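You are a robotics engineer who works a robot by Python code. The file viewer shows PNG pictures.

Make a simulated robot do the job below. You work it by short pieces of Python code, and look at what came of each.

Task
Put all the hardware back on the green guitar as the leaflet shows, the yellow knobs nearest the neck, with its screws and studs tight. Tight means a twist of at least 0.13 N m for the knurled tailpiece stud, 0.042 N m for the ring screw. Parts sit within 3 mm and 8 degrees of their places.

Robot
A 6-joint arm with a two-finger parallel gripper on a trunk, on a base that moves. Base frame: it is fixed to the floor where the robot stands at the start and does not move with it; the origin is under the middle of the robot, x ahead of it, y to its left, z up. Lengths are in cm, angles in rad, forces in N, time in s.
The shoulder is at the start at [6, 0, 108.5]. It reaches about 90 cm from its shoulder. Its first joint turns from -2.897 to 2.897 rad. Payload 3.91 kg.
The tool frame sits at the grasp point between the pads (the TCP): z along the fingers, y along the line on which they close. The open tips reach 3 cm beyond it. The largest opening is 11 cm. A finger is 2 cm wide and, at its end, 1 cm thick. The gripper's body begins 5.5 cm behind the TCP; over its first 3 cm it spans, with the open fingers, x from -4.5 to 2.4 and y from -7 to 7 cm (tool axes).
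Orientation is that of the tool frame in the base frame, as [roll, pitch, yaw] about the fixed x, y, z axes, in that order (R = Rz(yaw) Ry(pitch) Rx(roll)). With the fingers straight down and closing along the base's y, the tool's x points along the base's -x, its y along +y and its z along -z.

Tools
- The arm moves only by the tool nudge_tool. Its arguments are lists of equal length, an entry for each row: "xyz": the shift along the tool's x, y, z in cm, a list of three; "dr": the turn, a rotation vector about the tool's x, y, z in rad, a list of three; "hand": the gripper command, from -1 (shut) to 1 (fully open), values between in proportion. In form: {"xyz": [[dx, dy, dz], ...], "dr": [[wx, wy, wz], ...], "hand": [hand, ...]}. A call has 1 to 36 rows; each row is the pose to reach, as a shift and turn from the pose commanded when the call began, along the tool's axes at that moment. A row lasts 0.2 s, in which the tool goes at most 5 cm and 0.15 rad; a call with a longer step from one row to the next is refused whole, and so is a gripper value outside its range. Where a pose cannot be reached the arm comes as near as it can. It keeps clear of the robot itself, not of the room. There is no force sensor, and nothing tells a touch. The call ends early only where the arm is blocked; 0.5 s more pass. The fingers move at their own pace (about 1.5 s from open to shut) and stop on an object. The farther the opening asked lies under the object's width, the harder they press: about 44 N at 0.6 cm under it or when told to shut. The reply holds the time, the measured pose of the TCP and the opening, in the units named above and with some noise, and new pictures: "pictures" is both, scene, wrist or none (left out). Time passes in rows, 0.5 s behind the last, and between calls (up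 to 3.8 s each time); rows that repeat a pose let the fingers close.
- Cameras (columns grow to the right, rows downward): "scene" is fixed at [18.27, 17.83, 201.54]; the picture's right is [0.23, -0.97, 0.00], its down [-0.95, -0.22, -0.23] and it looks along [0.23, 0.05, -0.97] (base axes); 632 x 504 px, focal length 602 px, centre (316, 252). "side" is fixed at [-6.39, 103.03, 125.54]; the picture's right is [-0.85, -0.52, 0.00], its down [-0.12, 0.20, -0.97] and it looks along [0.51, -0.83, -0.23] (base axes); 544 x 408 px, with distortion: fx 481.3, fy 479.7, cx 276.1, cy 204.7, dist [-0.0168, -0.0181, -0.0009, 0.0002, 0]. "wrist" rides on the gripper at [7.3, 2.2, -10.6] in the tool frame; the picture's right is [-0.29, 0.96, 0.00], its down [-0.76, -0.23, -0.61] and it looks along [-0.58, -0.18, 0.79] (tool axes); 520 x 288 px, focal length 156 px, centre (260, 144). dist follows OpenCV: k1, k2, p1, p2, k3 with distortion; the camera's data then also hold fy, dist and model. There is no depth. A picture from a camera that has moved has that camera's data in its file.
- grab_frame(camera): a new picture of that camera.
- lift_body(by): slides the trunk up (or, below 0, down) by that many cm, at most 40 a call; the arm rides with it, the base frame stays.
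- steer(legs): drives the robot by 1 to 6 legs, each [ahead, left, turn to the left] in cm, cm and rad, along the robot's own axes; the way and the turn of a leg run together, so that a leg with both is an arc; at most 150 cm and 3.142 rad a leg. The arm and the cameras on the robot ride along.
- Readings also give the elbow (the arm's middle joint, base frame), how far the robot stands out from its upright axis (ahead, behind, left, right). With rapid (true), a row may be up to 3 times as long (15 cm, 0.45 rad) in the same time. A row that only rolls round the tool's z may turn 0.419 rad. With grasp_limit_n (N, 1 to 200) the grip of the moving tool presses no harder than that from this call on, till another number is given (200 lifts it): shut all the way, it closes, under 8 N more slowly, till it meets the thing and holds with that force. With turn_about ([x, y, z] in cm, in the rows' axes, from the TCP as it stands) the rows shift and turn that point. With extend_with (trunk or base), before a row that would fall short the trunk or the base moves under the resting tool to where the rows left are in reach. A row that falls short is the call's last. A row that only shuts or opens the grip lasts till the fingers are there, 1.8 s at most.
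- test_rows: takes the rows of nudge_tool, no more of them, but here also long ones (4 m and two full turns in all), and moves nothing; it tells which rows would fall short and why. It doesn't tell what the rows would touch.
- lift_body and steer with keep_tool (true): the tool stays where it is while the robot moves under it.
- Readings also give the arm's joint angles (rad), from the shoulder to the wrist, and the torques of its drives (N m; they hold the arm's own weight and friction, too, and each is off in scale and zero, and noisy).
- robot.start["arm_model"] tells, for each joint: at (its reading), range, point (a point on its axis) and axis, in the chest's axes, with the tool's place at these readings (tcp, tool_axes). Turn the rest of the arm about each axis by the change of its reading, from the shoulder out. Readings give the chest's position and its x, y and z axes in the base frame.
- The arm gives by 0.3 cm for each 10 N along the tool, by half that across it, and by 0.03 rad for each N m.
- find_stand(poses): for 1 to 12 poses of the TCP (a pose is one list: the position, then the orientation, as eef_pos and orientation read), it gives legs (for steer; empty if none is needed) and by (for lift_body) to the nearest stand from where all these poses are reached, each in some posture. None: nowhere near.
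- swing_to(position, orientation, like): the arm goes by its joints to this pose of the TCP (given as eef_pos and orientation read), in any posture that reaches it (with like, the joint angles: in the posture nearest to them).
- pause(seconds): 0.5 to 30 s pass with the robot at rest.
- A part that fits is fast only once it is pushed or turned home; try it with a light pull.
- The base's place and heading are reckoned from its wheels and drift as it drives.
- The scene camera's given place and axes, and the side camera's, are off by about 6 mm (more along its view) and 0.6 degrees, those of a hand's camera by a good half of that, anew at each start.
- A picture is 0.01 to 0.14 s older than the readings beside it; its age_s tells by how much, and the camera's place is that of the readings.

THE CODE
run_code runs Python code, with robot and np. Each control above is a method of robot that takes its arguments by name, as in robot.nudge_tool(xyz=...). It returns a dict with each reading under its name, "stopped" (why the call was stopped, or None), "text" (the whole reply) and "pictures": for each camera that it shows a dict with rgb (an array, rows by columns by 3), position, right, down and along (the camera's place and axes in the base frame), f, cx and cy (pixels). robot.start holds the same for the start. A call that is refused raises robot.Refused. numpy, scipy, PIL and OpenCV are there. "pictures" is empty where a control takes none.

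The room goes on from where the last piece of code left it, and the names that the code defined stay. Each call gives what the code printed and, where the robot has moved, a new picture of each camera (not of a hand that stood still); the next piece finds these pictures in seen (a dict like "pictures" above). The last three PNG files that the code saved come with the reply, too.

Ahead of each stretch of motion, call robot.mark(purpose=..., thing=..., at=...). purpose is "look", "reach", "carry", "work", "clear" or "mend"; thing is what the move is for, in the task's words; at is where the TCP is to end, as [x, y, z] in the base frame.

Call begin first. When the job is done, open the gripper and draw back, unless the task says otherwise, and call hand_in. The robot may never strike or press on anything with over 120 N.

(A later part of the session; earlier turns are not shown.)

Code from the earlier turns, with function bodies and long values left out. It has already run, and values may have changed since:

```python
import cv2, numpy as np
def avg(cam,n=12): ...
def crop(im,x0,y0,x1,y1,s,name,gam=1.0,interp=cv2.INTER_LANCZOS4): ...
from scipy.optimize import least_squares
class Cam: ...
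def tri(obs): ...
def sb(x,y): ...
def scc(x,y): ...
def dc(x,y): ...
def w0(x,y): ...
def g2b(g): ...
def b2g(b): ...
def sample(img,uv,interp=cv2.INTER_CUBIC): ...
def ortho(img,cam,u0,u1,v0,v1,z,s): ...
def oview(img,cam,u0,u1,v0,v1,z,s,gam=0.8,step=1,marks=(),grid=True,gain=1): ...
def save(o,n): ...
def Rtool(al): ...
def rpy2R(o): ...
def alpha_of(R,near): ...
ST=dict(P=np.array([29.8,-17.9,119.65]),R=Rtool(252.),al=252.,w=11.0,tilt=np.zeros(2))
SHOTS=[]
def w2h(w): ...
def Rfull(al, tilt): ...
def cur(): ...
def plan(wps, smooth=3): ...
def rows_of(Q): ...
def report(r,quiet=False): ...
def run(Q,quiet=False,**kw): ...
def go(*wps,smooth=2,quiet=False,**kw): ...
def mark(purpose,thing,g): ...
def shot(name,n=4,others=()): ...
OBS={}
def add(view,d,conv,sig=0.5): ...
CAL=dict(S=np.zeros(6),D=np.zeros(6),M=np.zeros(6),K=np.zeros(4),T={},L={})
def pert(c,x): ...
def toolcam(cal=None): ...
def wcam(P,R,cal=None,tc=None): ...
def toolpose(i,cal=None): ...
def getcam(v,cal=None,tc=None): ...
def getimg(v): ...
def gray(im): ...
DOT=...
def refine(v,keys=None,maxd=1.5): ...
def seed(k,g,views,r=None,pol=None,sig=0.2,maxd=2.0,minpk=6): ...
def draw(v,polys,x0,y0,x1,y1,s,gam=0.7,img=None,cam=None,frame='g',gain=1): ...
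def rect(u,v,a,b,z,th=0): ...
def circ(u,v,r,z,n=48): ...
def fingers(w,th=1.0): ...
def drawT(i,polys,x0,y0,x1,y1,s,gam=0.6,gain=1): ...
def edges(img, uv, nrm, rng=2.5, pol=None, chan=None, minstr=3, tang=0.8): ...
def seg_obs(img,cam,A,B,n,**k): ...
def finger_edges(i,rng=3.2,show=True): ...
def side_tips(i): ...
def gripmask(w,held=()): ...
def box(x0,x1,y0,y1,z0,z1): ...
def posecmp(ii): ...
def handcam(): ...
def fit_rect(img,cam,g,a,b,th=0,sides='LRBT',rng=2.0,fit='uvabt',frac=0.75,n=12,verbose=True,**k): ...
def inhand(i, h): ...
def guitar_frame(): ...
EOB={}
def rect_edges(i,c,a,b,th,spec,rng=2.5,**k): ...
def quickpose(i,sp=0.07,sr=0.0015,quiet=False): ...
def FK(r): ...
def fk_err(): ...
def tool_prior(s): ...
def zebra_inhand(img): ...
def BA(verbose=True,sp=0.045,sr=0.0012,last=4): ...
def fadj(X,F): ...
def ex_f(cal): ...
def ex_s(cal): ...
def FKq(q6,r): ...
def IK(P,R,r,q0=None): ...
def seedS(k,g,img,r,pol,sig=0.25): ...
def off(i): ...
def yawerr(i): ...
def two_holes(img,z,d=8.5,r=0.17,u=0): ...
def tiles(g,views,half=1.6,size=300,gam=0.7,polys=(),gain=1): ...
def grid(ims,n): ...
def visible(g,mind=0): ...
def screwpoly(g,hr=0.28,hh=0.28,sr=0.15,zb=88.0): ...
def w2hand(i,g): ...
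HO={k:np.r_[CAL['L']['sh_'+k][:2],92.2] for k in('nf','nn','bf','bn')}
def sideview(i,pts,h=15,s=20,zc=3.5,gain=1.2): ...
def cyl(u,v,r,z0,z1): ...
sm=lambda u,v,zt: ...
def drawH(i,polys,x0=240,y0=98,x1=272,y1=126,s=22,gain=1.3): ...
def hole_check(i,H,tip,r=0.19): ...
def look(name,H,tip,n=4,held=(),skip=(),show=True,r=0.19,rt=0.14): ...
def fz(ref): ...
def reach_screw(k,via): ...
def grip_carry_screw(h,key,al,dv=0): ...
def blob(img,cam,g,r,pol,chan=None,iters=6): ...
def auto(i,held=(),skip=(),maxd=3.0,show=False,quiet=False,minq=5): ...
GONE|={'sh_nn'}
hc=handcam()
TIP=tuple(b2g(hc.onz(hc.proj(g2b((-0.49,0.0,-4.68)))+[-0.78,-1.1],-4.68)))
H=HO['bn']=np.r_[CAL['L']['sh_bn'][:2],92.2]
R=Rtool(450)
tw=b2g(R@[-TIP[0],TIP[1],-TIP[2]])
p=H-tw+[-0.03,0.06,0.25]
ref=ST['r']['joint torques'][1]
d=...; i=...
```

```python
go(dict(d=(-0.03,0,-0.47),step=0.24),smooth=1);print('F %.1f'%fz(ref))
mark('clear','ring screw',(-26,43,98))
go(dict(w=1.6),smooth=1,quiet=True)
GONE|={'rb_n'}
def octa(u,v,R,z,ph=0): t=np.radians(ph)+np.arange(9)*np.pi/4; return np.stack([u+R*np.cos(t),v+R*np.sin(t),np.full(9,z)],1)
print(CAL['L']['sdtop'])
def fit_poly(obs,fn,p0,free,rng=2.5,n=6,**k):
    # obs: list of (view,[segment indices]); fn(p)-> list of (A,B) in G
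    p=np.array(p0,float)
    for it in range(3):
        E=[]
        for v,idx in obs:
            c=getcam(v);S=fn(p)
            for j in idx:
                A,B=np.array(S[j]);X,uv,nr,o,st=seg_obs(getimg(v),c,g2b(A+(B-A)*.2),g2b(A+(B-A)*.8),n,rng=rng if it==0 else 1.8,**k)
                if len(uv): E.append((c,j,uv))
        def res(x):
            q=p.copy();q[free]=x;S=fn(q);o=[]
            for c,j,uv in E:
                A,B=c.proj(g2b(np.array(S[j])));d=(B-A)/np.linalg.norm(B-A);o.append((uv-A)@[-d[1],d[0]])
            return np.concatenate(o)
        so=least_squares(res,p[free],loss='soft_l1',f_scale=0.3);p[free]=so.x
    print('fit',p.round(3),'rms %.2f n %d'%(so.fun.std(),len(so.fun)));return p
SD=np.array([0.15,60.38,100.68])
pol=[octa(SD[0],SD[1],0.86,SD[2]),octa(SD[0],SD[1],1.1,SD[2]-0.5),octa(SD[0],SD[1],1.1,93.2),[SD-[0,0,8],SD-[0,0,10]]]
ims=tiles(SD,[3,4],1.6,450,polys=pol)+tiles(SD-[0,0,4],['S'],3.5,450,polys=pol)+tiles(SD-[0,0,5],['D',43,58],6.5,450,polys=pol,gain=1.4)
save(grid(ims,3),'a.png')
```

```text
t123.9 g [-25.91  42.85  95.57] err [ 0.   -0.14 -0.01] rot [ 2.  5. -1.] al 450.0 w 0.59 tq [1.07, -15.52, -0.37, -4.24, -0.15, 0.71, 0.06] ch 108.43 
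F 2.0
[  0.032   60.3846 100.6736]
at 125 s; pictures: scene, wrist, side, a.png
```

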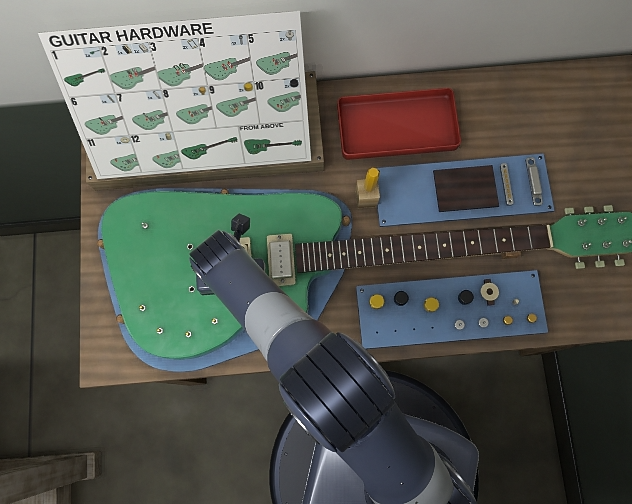

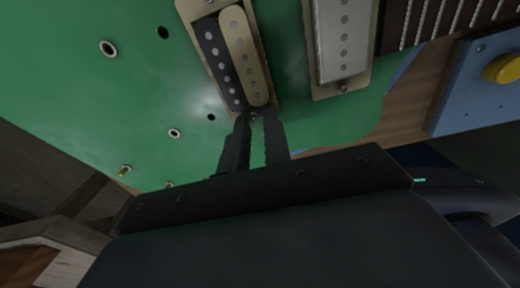

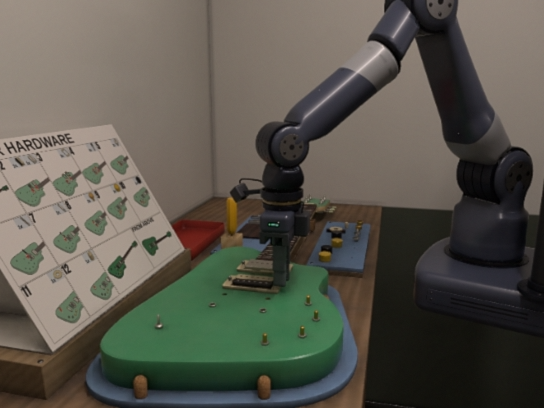

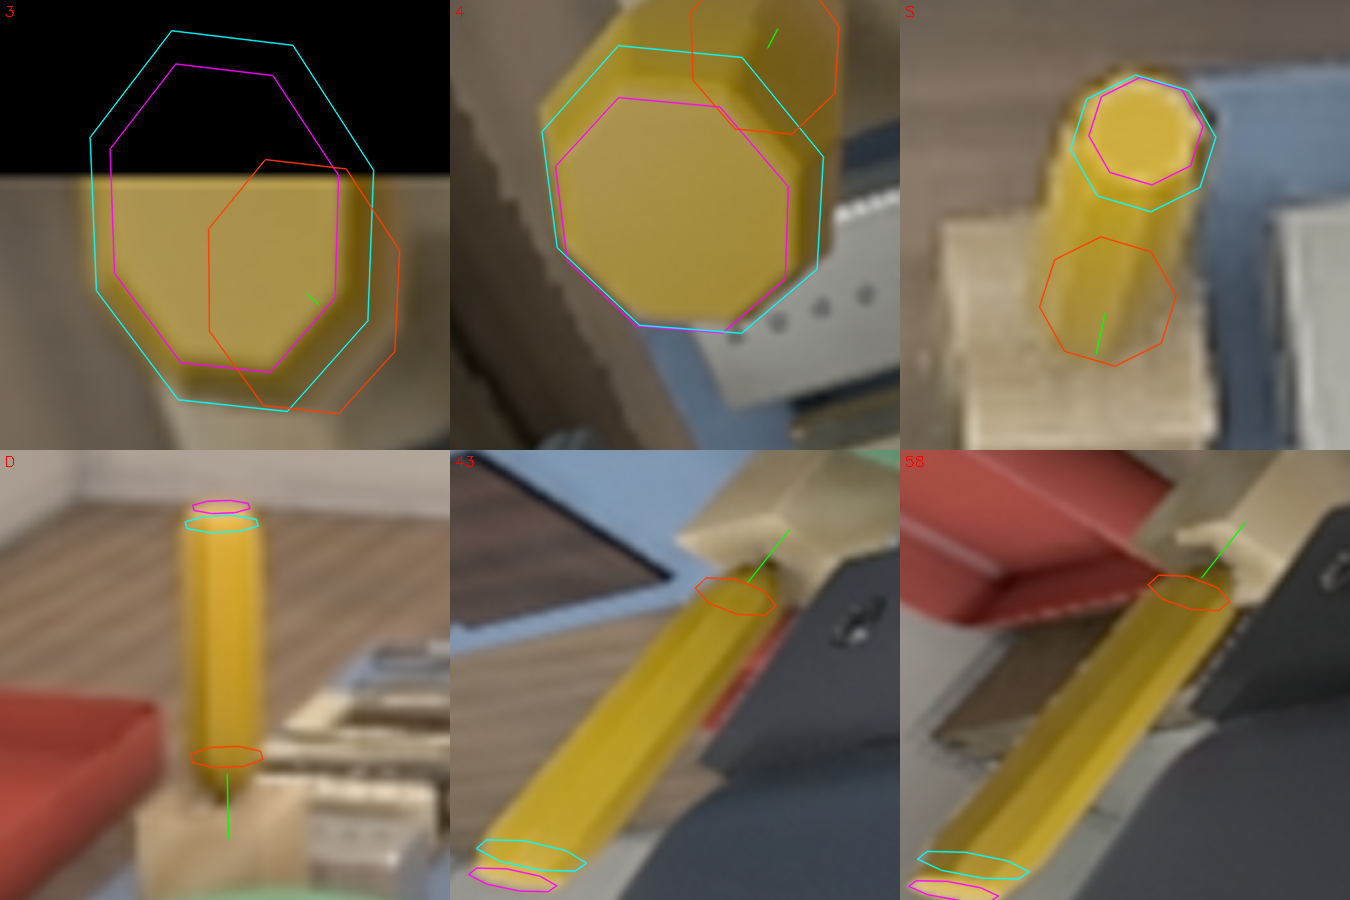

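```python
def segs(P): return [(P[j],P[j+1]) for j in range(len(P)-1)]
p=fit_poly([(3,[4,5,6,7,0][1:]),(4,range(8))],lambda p:segs(octa(p[0],p[1],p[3],p[2],p[4])),[0.05,60.4,100.68,0.9,0],[0,1,2,3,4],rng=3,minstr=4)
# silhouettes by yellowness
def sil_fit(views,p0):
    p=np.array(p0,float)
    def lines(p,c):
        lo=octa(p[0]+p[2]*-3,p[1]+p[3]*-3,p[4],94.0,p[5])[:8];hi=octa(p[0]+p[2]*2.5,p[1]+p[3]*2.5,p[4],99.5,p[5])[:8]
        C=b2g(c.C);a=np.arctan2(lo[:,1]-C[1],lo[:,0]-C[0]);a0=np.arctan2(p[1]-C[1],p[0]-C[0]);a=(a-a0+np.pi)%(2*np.pi)-np.pi
        return [(lo[j],hi[j]) for j in(a.argmin(),a.argmax())]
    for it in range(3):
        E=[]
        for v in views:
            c=getcam(v)
            for j,(A,B) in enumerate(lines(p,c)):
                X,uv,nr,o,st=seg_obs(getimg(v),c,g2b(A),g2b(B),14,rng=4 if v in(4,5) and it==0 else 2,minstr=8)
                if len(uv): E.append((v,c,j,uv))
        def res(x):
            o=[]
            for v,c,j,uv in E:
                A,B=c.proj(g2b(np.array(lines(np.r_[x,p[5]],c)[j])));d=(B-A)/np.linalg.norm(B-A);o.append((uv-A)@[-d[1],d[0]]/(3 if v in(4,5) else 1))
            return np.concatenate(o)
        so=least_squares(res,p[:5],loss='soft_l1',f_scale=0.2);p[:5]=so.x
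    print(p.round(3),so.fun.std().round(2),len(so.fun));return p
q=sil_fit([4,5,'D',43,58,1,13],[0.05,60.4,0,0,1.15,p[4]])
SD=np.array([p[0],p[1],p[2]])
pol=[octa(SD[0],SD[1],p[3],SD[2],p[4]),octa(q[0]+3.2*q[2],q[1]+3.2*q[3],q[4],SD[2]-0.5,p[4]),octa(q[0]-4*q[2],q[1]-4*q[3],q[4],93,p[4])]
ims=tiles(SD,[3,4],1.6,450,polys=pol)+tiles(SD-[0,0,4],['S'],3.5,450,polys=pol)+tiles(SD-[0,0,5],['D',43,1],6.5,450,polys=pol,gain=1.4)
save(grid(ims,3),'a.png')
```

```text
fit [  0.071  60.421 100.625   0.921   0.63 ] rms 0.66 n 65
[ 0.019 60.407  0.019 -0.008  1.213  0.63 ] 0.4 162
at 125 s; pictures: a.png
```

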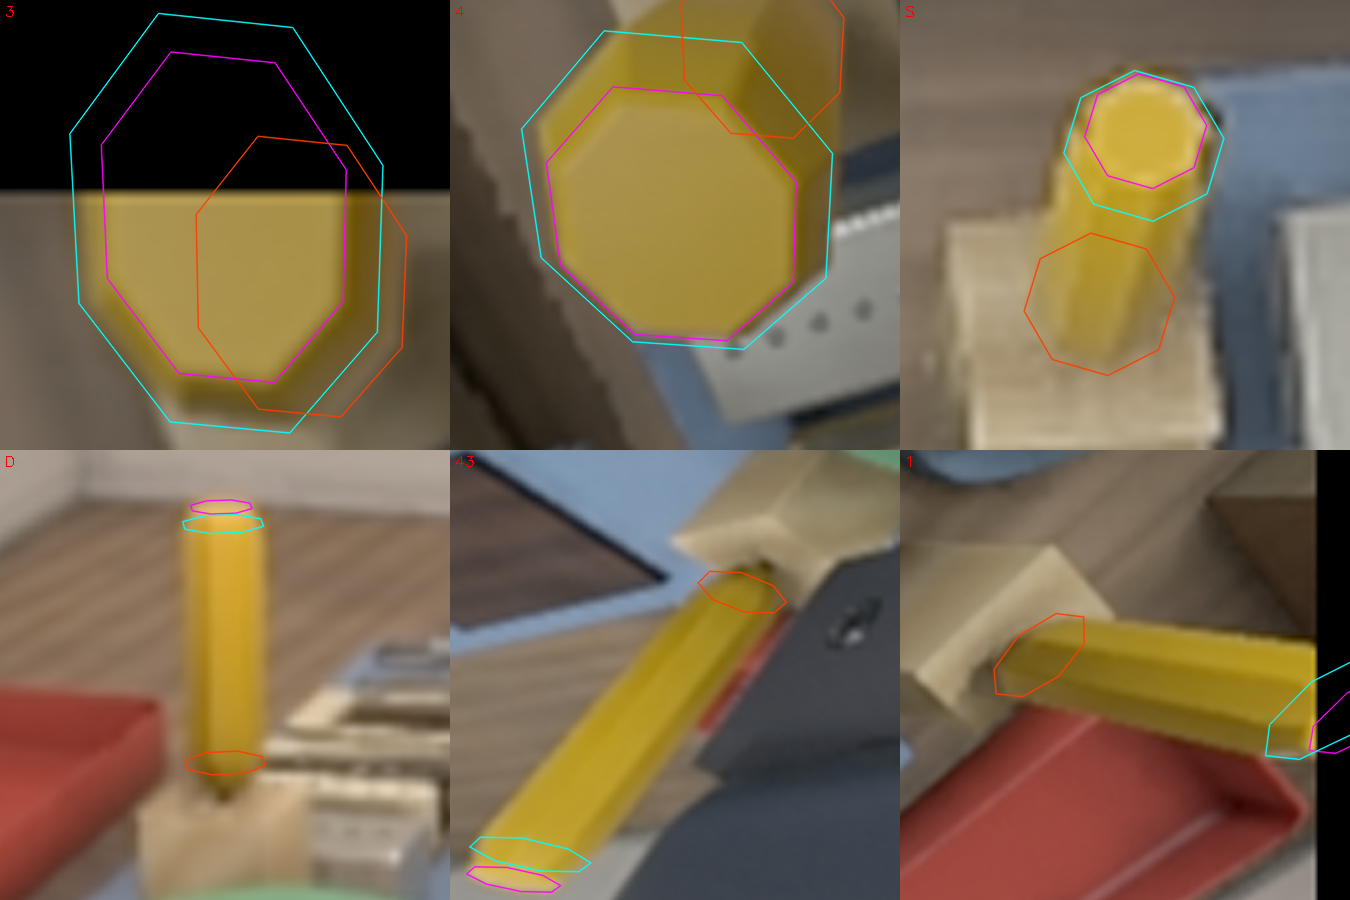

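```python
cs=[(4,(100+438/4,115/4)),(4,(100+632/4,31/4)),(4,(100+691/4,260/4)),(5,(100+338/4,146/4)),(5,(100+627/4,20/4))]
print(b2g(tri([(getcam(4),np.array(cs[0][1])),(getcam(5),np.array(cs[3][1])),(getcam('S'),sb(112,357))])[0]),b2g(tri([(getcam(4),np.array(cs[1][1])),(getcam(5),np.array(cs[4][1])),(getcam('S'),sb(101,240))])[0]))
pb=fit_poly([(4,[2,3]),(5,[2,3]),('S',[0,3]),(3,[1]),(1,[0,1])],lambda p:segs(np.array(rect(p[0],p[1],p[3],p[3],p[2],p[4]))),[0.0,60.4,91.4,4.0,0],[0,1,2,3,4],rng=3,minstr=4)
pol=[rect(pb[0],pb[1],pb[3],pb[3],pb[2],pb[4]),[pb[:3],pb[:3]+[0,0,9.3]]]
save(grid(tiles(pb[:3],[4,5,'S','D',1,13],3.5,400,polys=pol,gain=1.3),3),'a.png')
```

```text
[-2.2262 58.429  91.9352] [-2.239  62.3523 92.0792]
fit [-0.229 60.409 91.962  4.03   0.006] rms 0.23 n 54
at 125 s; pictures: a.png
```

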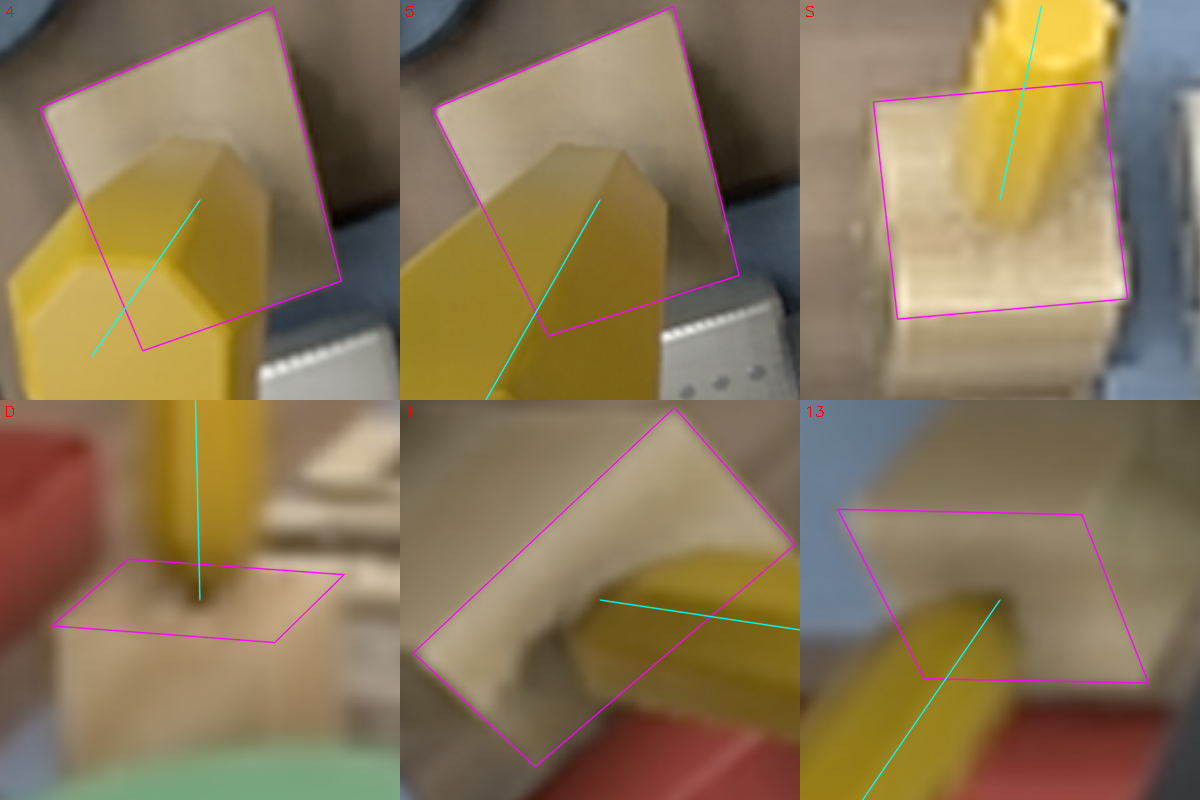

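```python
ax=np.array([0.024,-0.002,1.]);SD0=np.array([-0.04,60.415,96.0])
mark('reach','screwdriver',SD0)
go(dict(d=(0,0,2.2),step=1.1),quiet=True)
s=shot('s4e',6,('side',));i=len(SHOTS)-1
auto(i);quickpose(i,quiet=True)
ims=[]
for k in('bn','nn'):
    H=HO[k];pol=[circ(H[0],H[1],0.3,z) for z in(92.2,92.5,92.85)]
    ims+=tiles(H+[0,0,.3],[i],1.0,400,polys=pol,gain=1.5)+tiles(H+[0,0,.3],[i],1.0,400,gain=1.5)
save(np.hstack(ims),'a.png')
go(dict(p=(-22,46,102),al=435,w=3),dict(p=(-3,58,106),al=305,w=4),dict(p=SD0+ax*8.8,al=293.1,tilt=(0.002,0.024),step=1.5),dict(p=SD0+ax*6,step=1.2))
s=shot('sd1',6,('side','scene'));i=len(SHOTS)-1
auto(i);quickpose(i,quiet=True);posecmp([i])
pol=[octa(SD[0],SD[1],0.9,SD[2],0.6)]
save(np.hstack([draw(i,pol,215,70,305,160,8,gain=1.2),draw('D',[],200,150,260,240,8,img=s['side'])]),'b.png')
```

```text
shot 62 bh_f bh_n th_f th_n np0 np1 np2 np3 wb0 wb1 wb2 wb3 wb4 wb5
t131.2 g [  0.22  60.34 102.  ] err [ 0.11 -0.07  0.  ] rot [-5.  3.  4.] al 293.1 w 3.95 tq [1.01, -19.45, -0.34, -6.08, 0.09, -0.04, -0.02] ch 108.43 
shot 63 np5
63 sd1 BA-cmd [ 0.19  0.01 -0.02 -3.    2.03  2.63] eef [ 0.11 -0.07  0.   -4.69  2.67  4.42] cam [ 0.34  0.09 -0.08 -2.7   1.69 -0.18]
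at 131 s; pictures: scene, wrist, side, a.png, b.png
```

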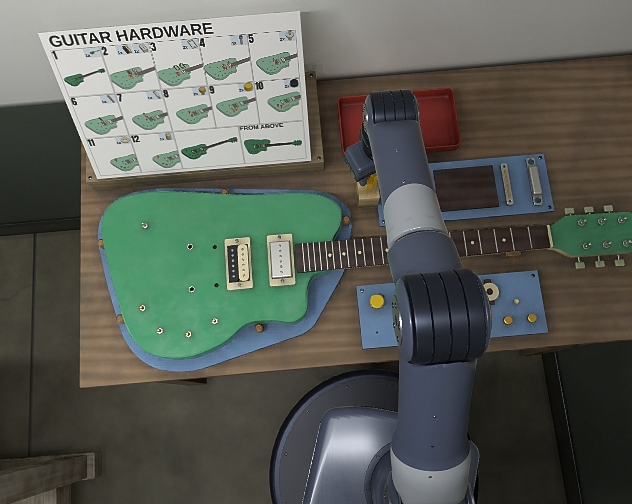

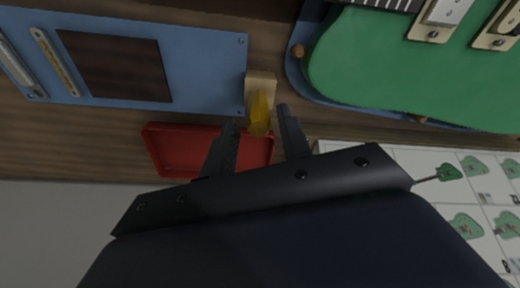

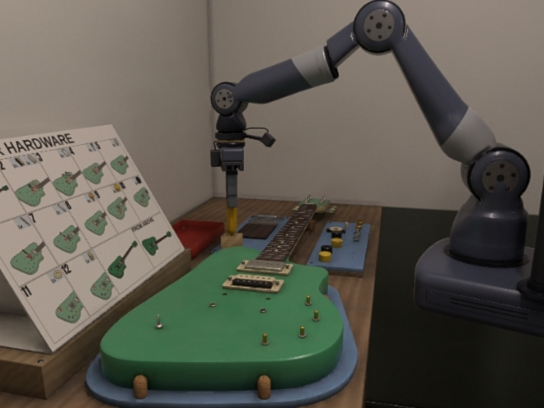

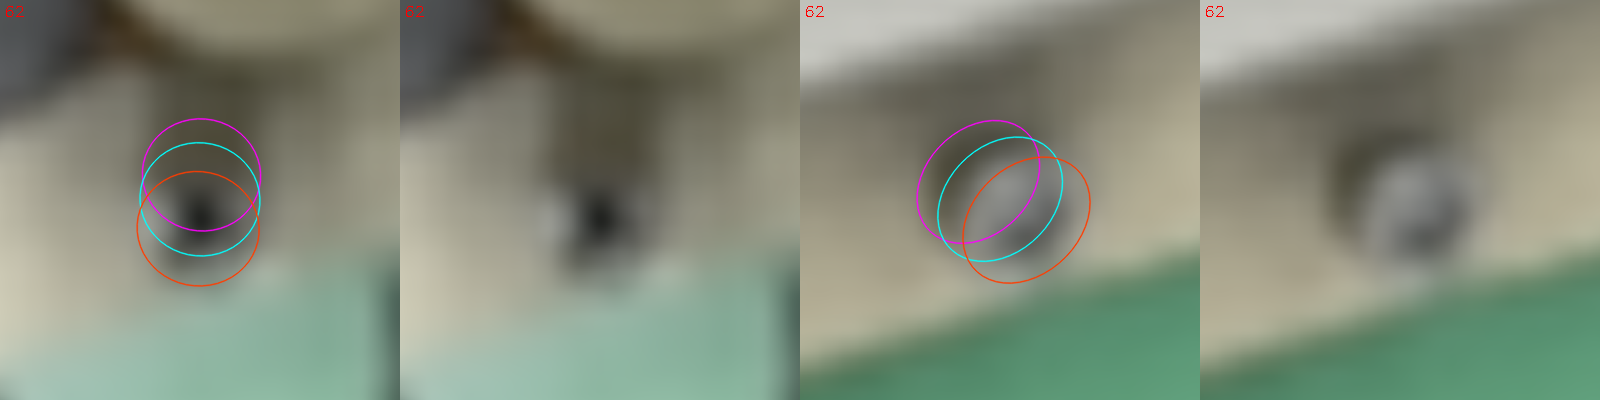

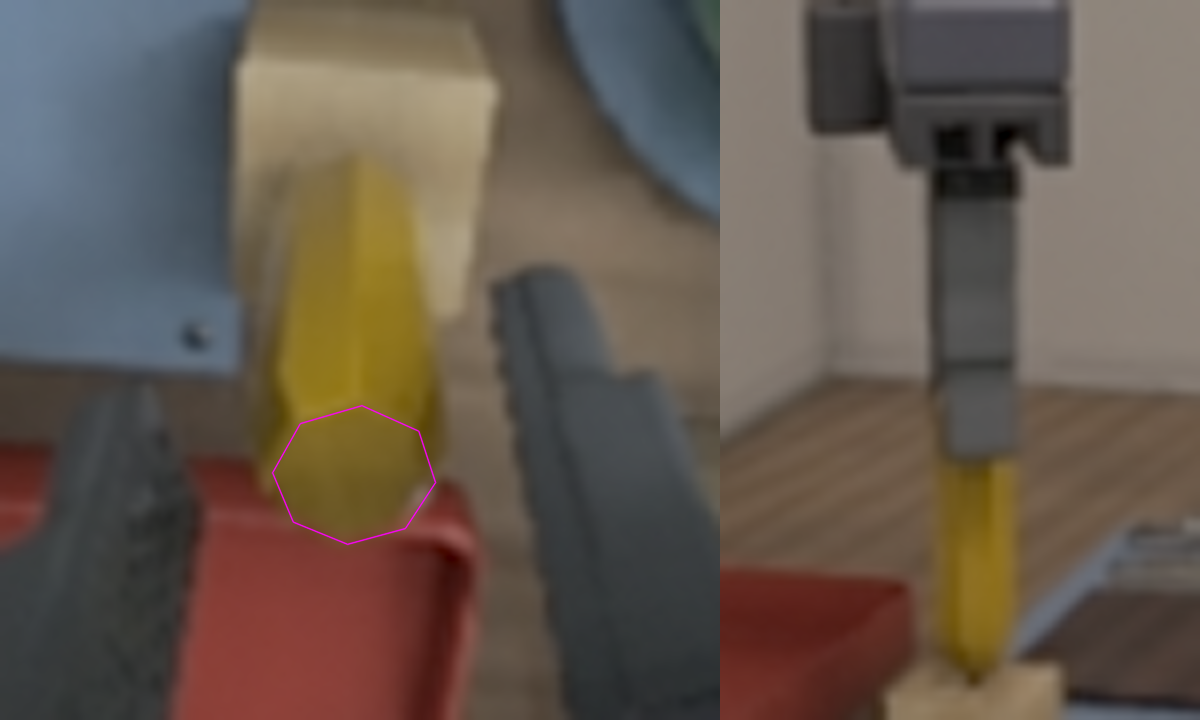

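```python
i=63
DOT['bm1']=(0.3,-1);DOT['bm2']=(0.3,-1)
OBS[(i,'bm2')]=(np.array([215+197/8,70+335/8]),0.4)
print(getcam(i).proj(g2b(CAL['L']['bm1'])),getcam(i).proj(g2b(CAL['L']['bm2'])),OBS[(i,'bm2')]);DOT.pop('bm1');DOT.pop('bm2')
EOB.pop(i,None)
rect_edges(i,pb[:3],pb[3],pb[3],pb[4],dict(L=(.15,.85),B=(.15,.85)),rng=2,minstr=5)
rect_edges(i,(-17.995,47.82,92.2),4.81,9.8,0,dict(T=(.2,.8)),rng=2)
quickpose(i);posecmp([i])
p=fit_poly([(i,[0,1,2,3,4,5,6,7])],lambda p:segs(octa(p[0],p[1],p[3],p[2],p[4])),[0.07,60.42,100.63,0.9,0.6],[0,1,3],rng=1.8,minstr=2.5)
print('top in hand',w2hand(i,p[:3]),w2hand(i,SD),'block hole in hand',w2hand(i,(-0.16,60.41,91.96)))
P,R=toolpose(i);c=getcam('D');g=SHOTS[i]['side']
def lat(A,B,**k):
    X,uv,nr,o,st=seg_obs(g,c,A,B,10,rng=2,**k);return np.round(np.median(o*nr[:,0]),2)
w=3.95
print('finger edges',[lat(P+R@[x,y,0.8],P+R@[x,y,2.5]) for x,y in[(0.97,w/2+.1),(0.97,w/2+1),(-0.97,w/2+.1),(-0.97,w/2+1)]])
T=lambda pts:[P+np.array(a,float)@R.T for a in pts]
pol=T([[(x,sy*(w/2+t),z) for z in(-3,3)] for sy,t in((1,1.0),(-1,1.0)) for x in(-.97,.97)])+T([[(0,0,0),(0,0,10)]])
save(np.hstack([draw('D',pol,220,180,246,240,16,img=g,frame='b'),draw('D',[],220,180,246,240,16,img=g),draw(i,[octa(p[0],p[1],p[3],p[2],p[4])],235,85,285,145,16,gain=1.5)]),'a.png')
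```

```text
[241.3923  40.5644] [239.8095 111.8466] (array([239.625, 111.875]), 0.4)
L [ 0.2 -0.   0.2  0.1  0.3  0.1  0.1  0.2] B [-0.   0.1  0.2 -0.   0.2  0.3  0.1 -0. ] 
T [-0.1  0.1 -0.1  0.   0.   0.1 -0.  -0. ] 
quickpose [ 0.0126  0.012  -0.0179 -0.0001 -0.0002  0.0005] res/sig [-0.2, -0.1, 0.2, -0.2, -0.1, 0.3, -0.2, 0.0, -0.3, 0.0, 0.1, -0.2, 0.2, -0.2, -0.4, 0.2, -0.2, -0.5, -0.0, 0.2, 0.1, -0.1, 0.1, 0.0, -0.0, -0.1, 0.1, 0.1]
63 sd1 BA-cmd [ 0.17  0.02 -0.03 -2.91  1.99  3.12] eef [ 0.11 -0.07  0.   -4.69  2.67  4.42] cam [ 0.34  0.09 -0.08 -2.7   1.69 -0.18]
fit [  0.135  60.413 100.63    0.89    0.6  ] rms 0.67 n 48
top in hand [ 0.0359  0.1005 -1.3423] [ 0.0685  0.1563 -1.3493] block hole in hand [  0.0682   0.1623 -10.017 ]
finger edges [np.float64(0.51), np.float64(0.18), np.float64(-1.2), np.float64(-1.47)]
at 131 s; pictures: a.png
```

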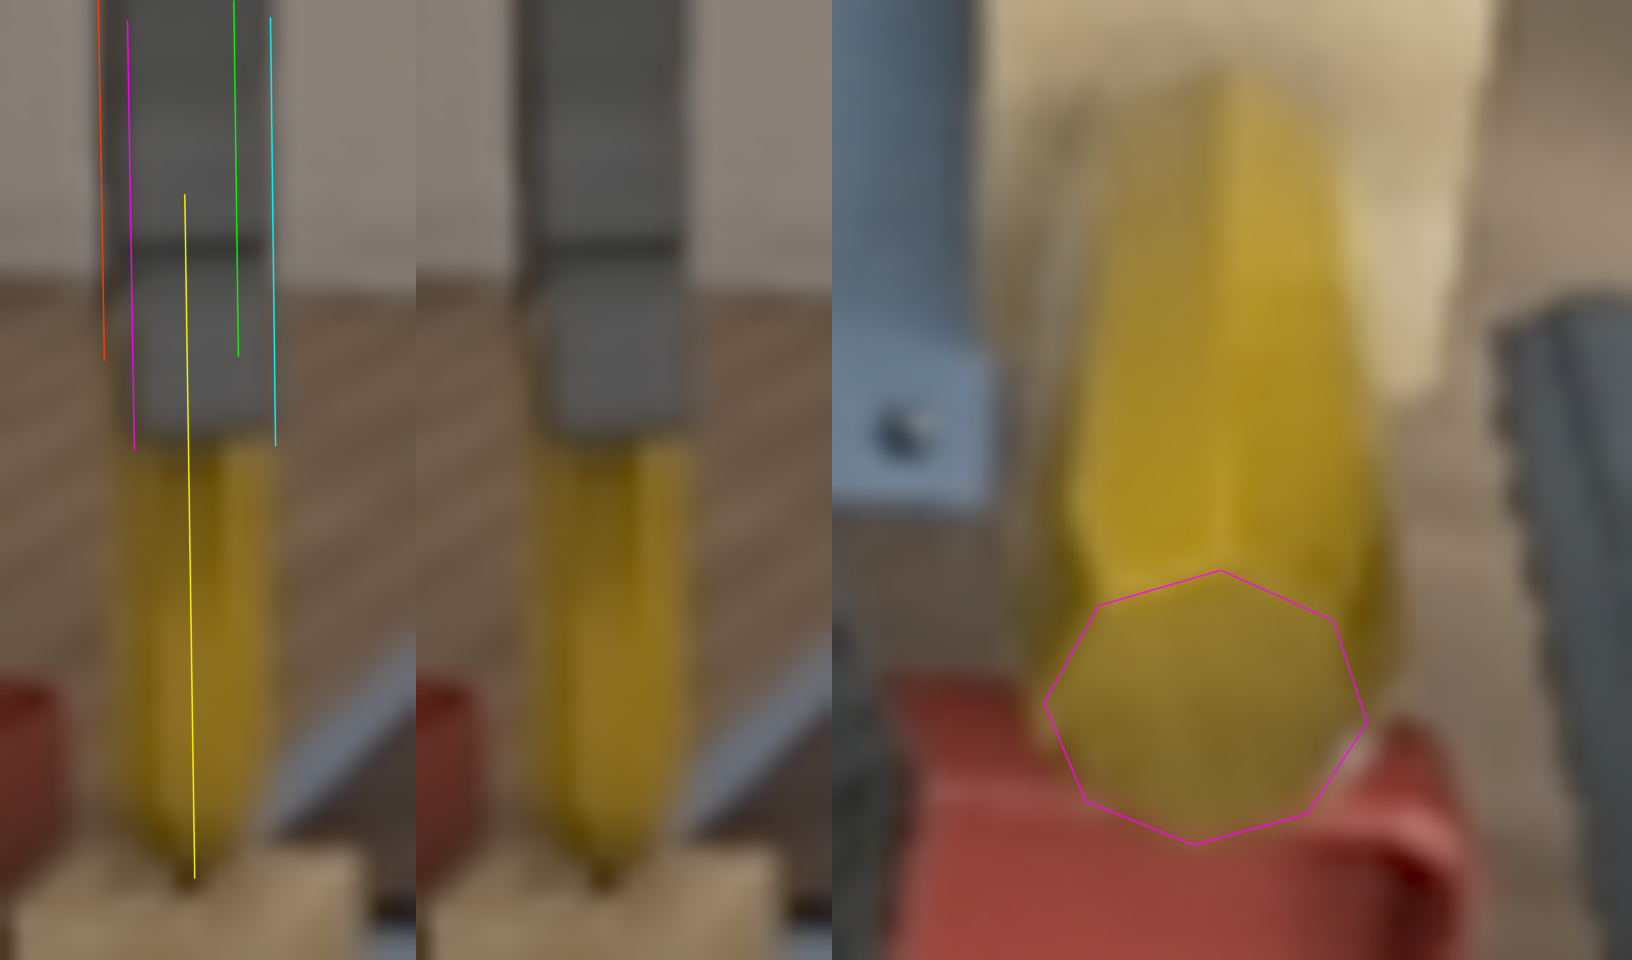

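```python
go(dict(p=SD0+ax*3+[-0.14,0,0],w=3.2,al=292.95,step=1.6),dict(p=SD0+[-0.14,0,0],step=1.2))
s=shot('sd2',6,('side',));i=len(SHOTS)-1
auto(i)
for k in('bm1','bm2'):
    gg,pk=blob(getimg(i),getcam(i),CAL['L'][k],0.3,-1);print(k,gg,pk,getcam(i).proj(g2b(CAL['L'][k])))
rect_edges(i,pb[:3],pb[3],pb[3],pb[4],dict(L=(.05,.5),B=(.15,.85),R=(.05,.4)),rng=2,minstr=5)
quickpose(i,quiet=True);posecmp([i])
print('top in hand',w2hand(i,(0.1,60.42,100.63)),'block hole in hand',w2hand(i,(-0.16,60.41,91.96)))
P,R=toolpose(i);T=lambda pts:[P+np.array(a,float)@R.T for a in pts]
pol=T([[(x,sy*(1.6+t),z) for z in(-3,3)] for sy,t in((1,1.0),) for x in(-.97,.97)])+T([[(0,0,0),(0,0,4.1)]])
save(np.hstack([draw('D',pol,220,200,246,245,16,img=s['side'],frame='b'),draw(i,[rect(pb[0],pb[1],pb[3],pb[3],pb[2],pb[4])],215,70,305,160,8,gain=1.5)]),'a.png')
```

```text
t132.7 g [-0.06 60.43 96.14] err [0.12 0.01 0.14] rot [-6.  0. -1.] al 292.9 w 3.20 tq [0.73, -20.0, -0.28, -5.63, 0.11, -0.04, 0.04] ch 108.43 
shot 64 
bm1 [ 2.7718 55.2204 86.7532] 24.021672811947248 [234.2143  45.1073]
bm2 [ 2.2568 65.6091 86.7006] 10.562928385960538 [234.8841 129.6433]
L [-0.3 -0.2 -0.2  0.9  0.2 -0.9  0.7] B [-0.2 -0.   0.1 -0.2 -0.1  0.2 -0.2 -0.4] R [-0.5 -0.4 -0.4 -0.5 -0.5 -0.6 -0.5 -0.5] 
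64 sd2 BA-cmd [ 0.14  0.    0.14 -5.49  0.37 -2.71] eef [ 0.12  0.01  0.14 -5.67  0.07 -0.98] cam [ 0.19  0.07  0.02 -5.42  0.36 -5.21]
top in hand [-0.0211 -0.0233  4.4903] block hole in hand [ 0.0158  0.0139 -4.1835]
at 133 s; pictures: scene, wrist, side, a.png
```

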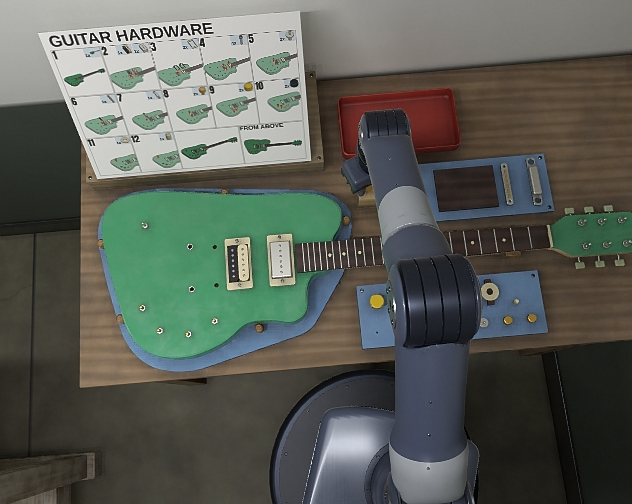

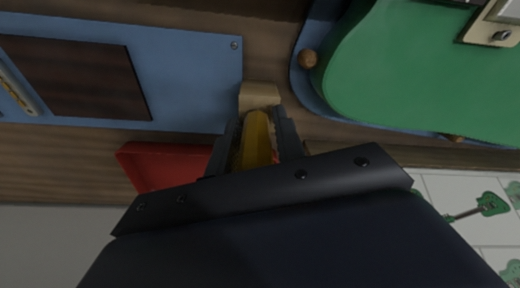

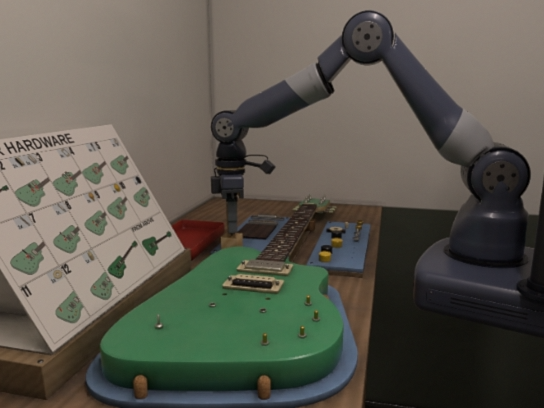

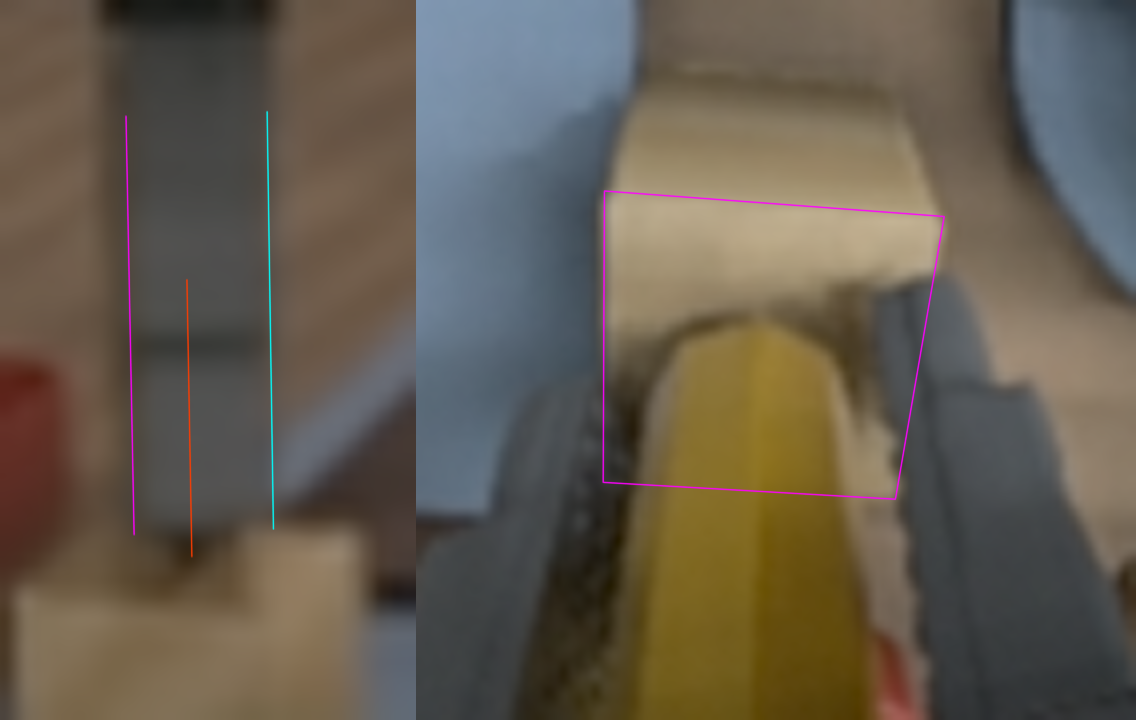

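```python
go(dict(w=0.0),smooth=1,grasp_limit_n=200)
SDGRIP=cur().copy();SDGRIP_i=i
mark('carry','screwdriver',(-18,52.06,103))
go(dict(d=ax*2,step=0.8),dict(d=ax*5,step=1.6),dict(d=(-0.5,-0.3,2),tilt=(0,0),step=1.6))
s=shot('sd3',10,('side',));i=len(SHOTS)-1
auto(i);quickpose(i,quiet=True);posecmp([i])
P,R=toolpose(i);T=lambda pts:[P+np.array(a,float)@R.T for a in pts]
uv=getcam('D').proj(P+R@[0,0,7]).astype(int)
pol=T([(0,0,z) for z in(4,6,8,9,10)])
save(np.hstack([draw('D',pol,uv[0]-10,uv[1]-22,uv[0]+10,uv[1]+22,18,img=s['side'],frame='b',gain=1.3),draw('D',[],uv[0]-10,uv[1]-22,uv[0]+10,uv[1]+22,18,img=s['side'],gain=1.3),drawH(i,[(0,0,-z) for z in(6,8,9,10)],245,82,269,126,18),drawH(i,[],245,82,269,126,18)]),'a.png')
```

```text
t133.5 g [-0.02 60.41 96.16] err [ 0.16 -0.    0.16] rot [ 4. -2. -3.] al 292.9 w 2.28 tq [0.96, -19.48, -0.38, -5.78, 0.09, 0.03, 0.0] ch 108.43 
t136.0 g [ -0.28  59.92 105.16] err [ 0.23 -0.18  0.16] rot [ 0. -4. -2.] al 292.9 w 2.28 tq [1.04, -18.53, -0.35, -6.83, 0.07, 0.02, 0.04] ch 108.43 
shot 65 bh_f np5 wb4 wb5
65 sd3 BA-cmd [ 0.18  0.    0.09  0.53 -2.87 -3.76] eef [ 0.23 -0.18  0.16  0.48 -3.7  -2.12] cam [ 0.13  0.08 -0.03  0.29 -3.54 -4.02]
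at 136 s; pictures: scene, wrist, side, a.png
```

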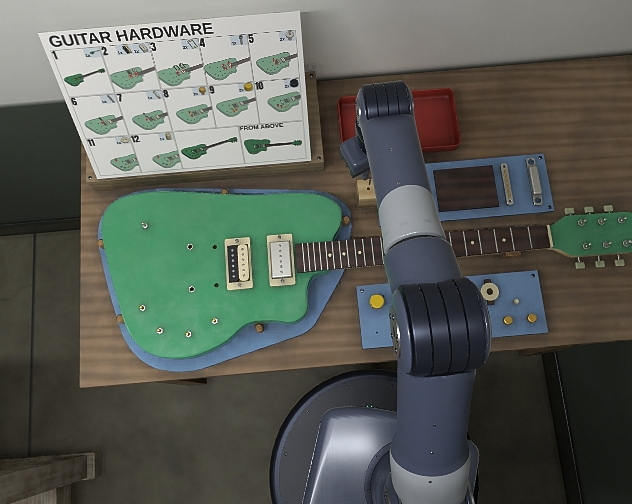

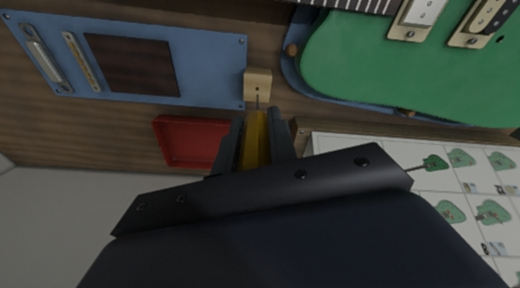

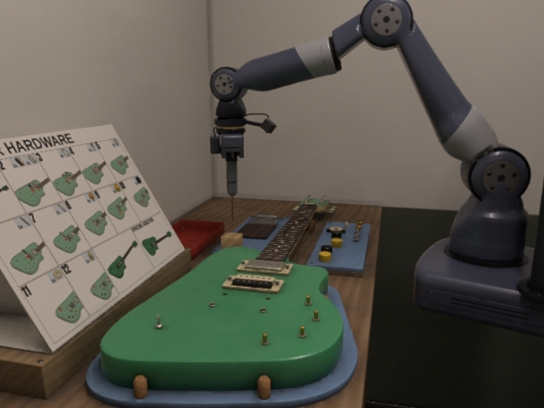

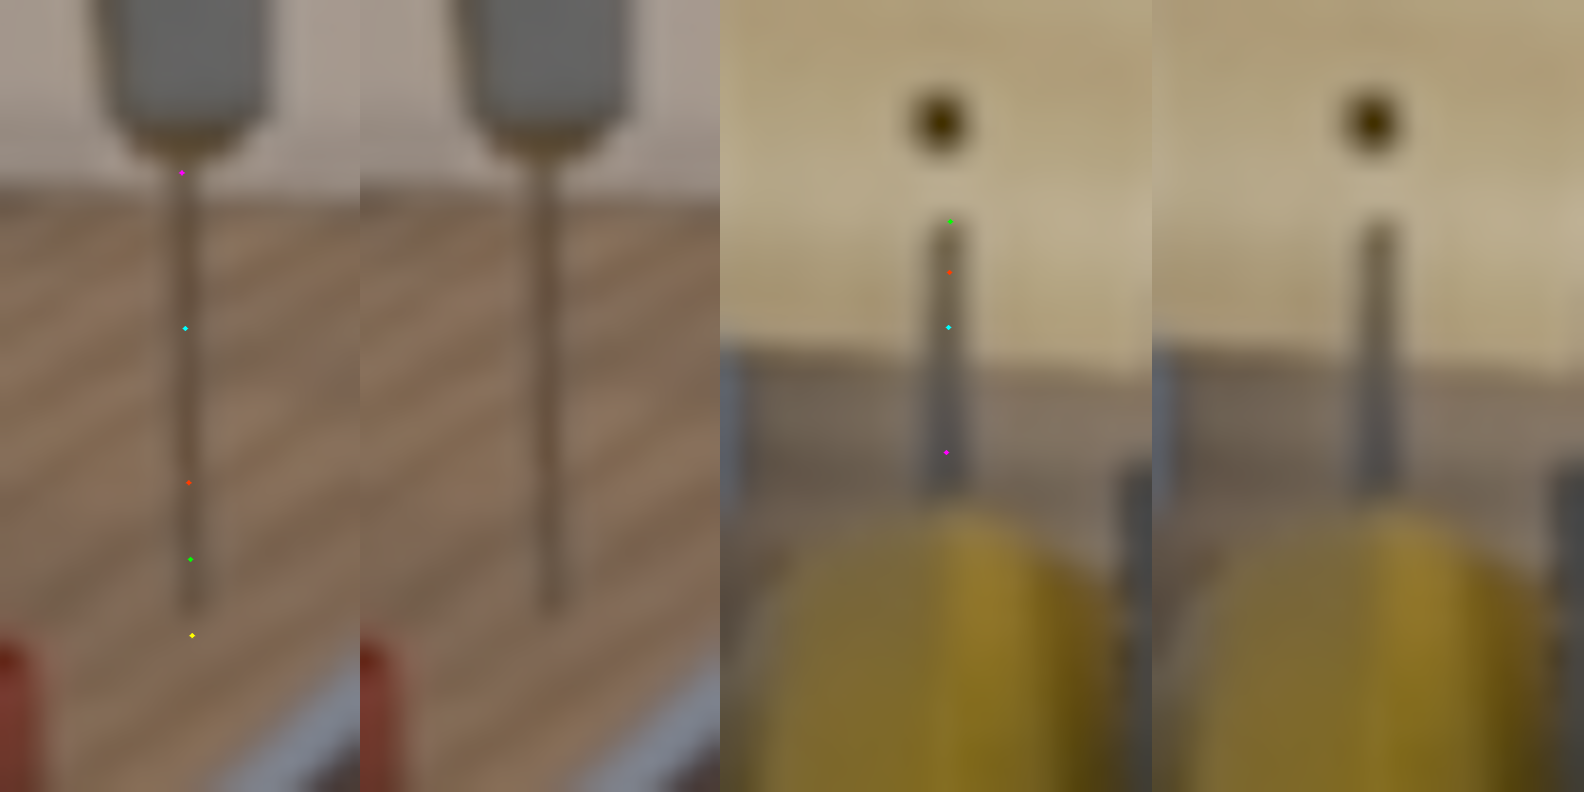

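```python
BIT=(0.0,-0.01,-9.75)
hb=blob(getimg(i),getcam(i),(-0.2,60.4,91.96),0.2,-1)[0];print('holder hole',hb)
def azim(g): b=g2b(g);return np.degrees(np.arctan2(b[1],b[0]-6))
for k in HO: HO[k]=np.r_[CAL['L']['sh_'+k][:2],92.2]
HT=92.85
key='nf';H=HO[key];a0=round(azim(H)+417);print(a0)
p=np.array([H[0]-0.06,H[1]+0.06,HT+9.75+0.25])
mark('carry','screwdriver',p)
go(dict(p=(-14,54,105.2),al=a0-35),dict(p=p+[0,0,1.2],al=a0,step=1.5),dict(p=p,step=0.5))
ref=ST['r']['joint torques'][1];print(ST['r']['joint angles'])
def lookbit(name,H,zt,n=6,show=True,side=False):
    s=shot(name,n,('side',) if side else ());i=len(SHOTS)-1
    auto(i,quiet=not show);quickpose(i,quiet=True);t=inhand(i,BIT);d=np.r_[H[:2],zt]-t
    print('off',off(i).round(2),'bit',t.round(3),'to go',d.round(3),'nobs',sum(k[0]==i for k in OBS))
    if show:
        hh=w2hand(i,np.r_[H[:2],zt]);ims=[drawH(i,[circ(hh[0],hh[1],0.3,hh[2]),circ(*BIT[:2],0.13,BIT[2])],245,83,269,107,20),drawH(i,[],245,83,269,107,20)]
        if side:
            uv=getcam('D').proj(g2b(np.r_[H[:2],zt])).astype(int)
            ims+=[draw('D',[[np.r_[H[:2],z],np.r_[H[:2],z]+[0,1,0]] for z in(92.2,92.5,92.85)]+[t],uv[0]-10,uv[1]-12,uv[0]+10,uv[1]+8,24,img=s['side'],gain=1.3)]
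        save(np.hstack(ims),'a.png')
    return i,d
i,d=lookbit('d1a',H,HT,8,side=True)
```

```text
holder hole [-0.2234 60.4314 91.96  ]
458
t141.2 g [-17.99  52.01 102.91] err [ 0.07 -0.11  0.06] rot [ 0. -4. -2.] al 458.0 w 2.28 tq [0.67, -17.18, -0.33, -6.17, 0.01, -0.05, 0.07] ch 108.43 
[-0.719, 0.672, 0.0, 1.285, -0.002, 1.19, -2.873]
shot 66 d2 d3 d4 d5 bh_f bh_n th_f wb1 wb2 wb3 wb4 wb5
off [ 0.02 -0.08  0.03] bit [-18.015  52.021  93.131] to go [ 0.014  0.045 -0.281] nobs 12
at 141 s; pictures: scene, wrist, side, a.png
```

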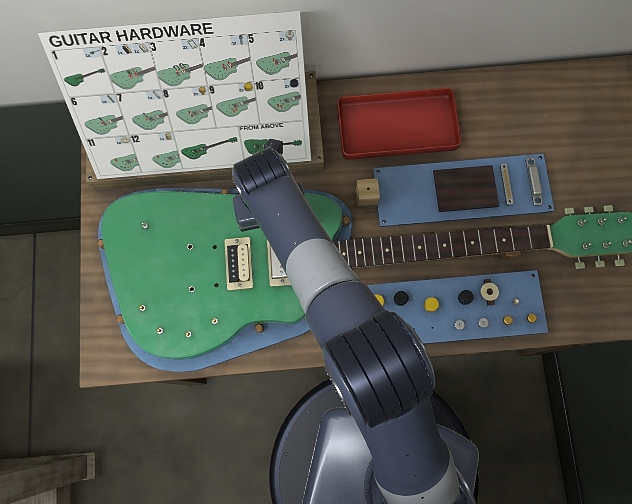

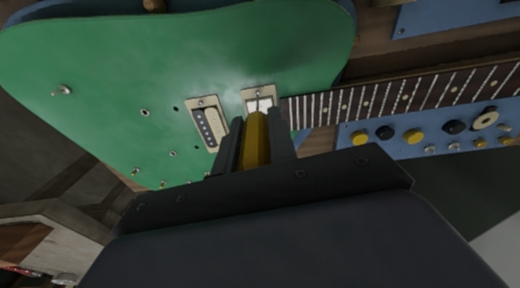

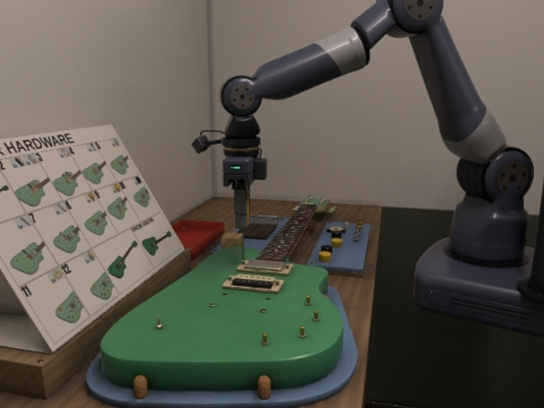

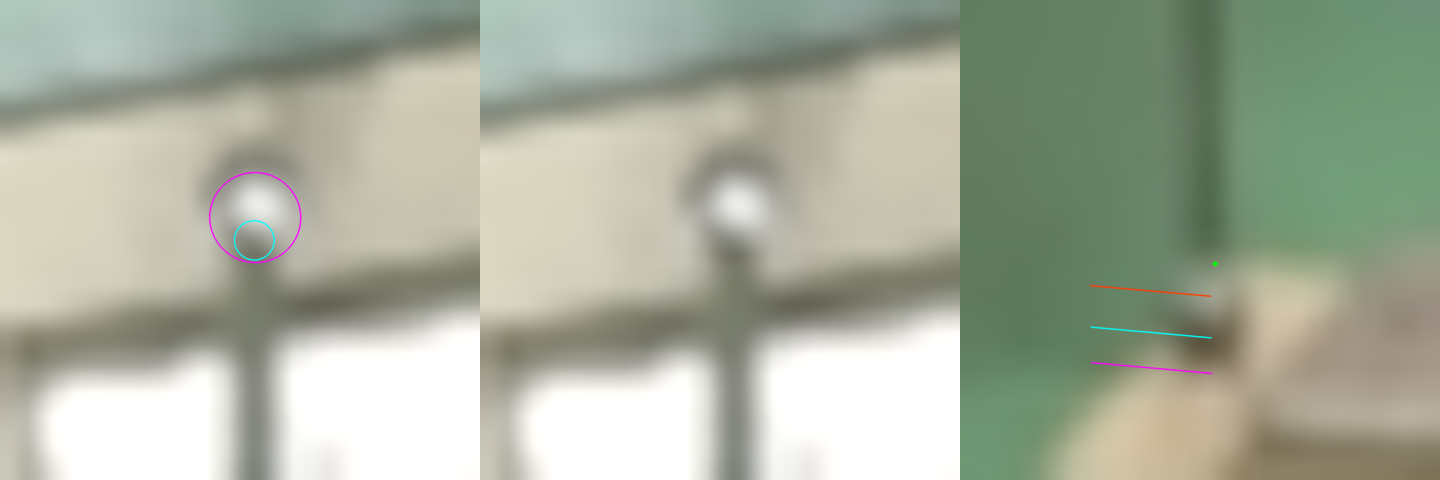

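```python
mark('work','ring screw',(H[0],H[1],102.3))
go(dict(d=(0.005,0.02,-0.5),step=0.17),smooth=1);print('F %.1f'%fz(ref))
i,d=lookbit('d1b',H,HT,6,side=True)
```

```text
t142.1 g [-18.01  52.12 102.45] err [ 0.05 -0.03  0.1 ] rot [-2. -2. -2.] al 458.0 w 2.28 tq [1.58, -16.76, -0.42, -5.99, 0.0, -0.07, -0.01] ch 108.44 
F 0.8
shot 67 d2 d3 d4 d5 bh_f bh_n th_f th_n wb1 wb2 wb3 wb4 wb5
off [ 0.05 -0.05  0.07] bit [-17.992  52.049  92.673] to go [-0.009  0.017  0.177] nobs 13
at 142 s; pictures: scene, wrist, side, a.png
```

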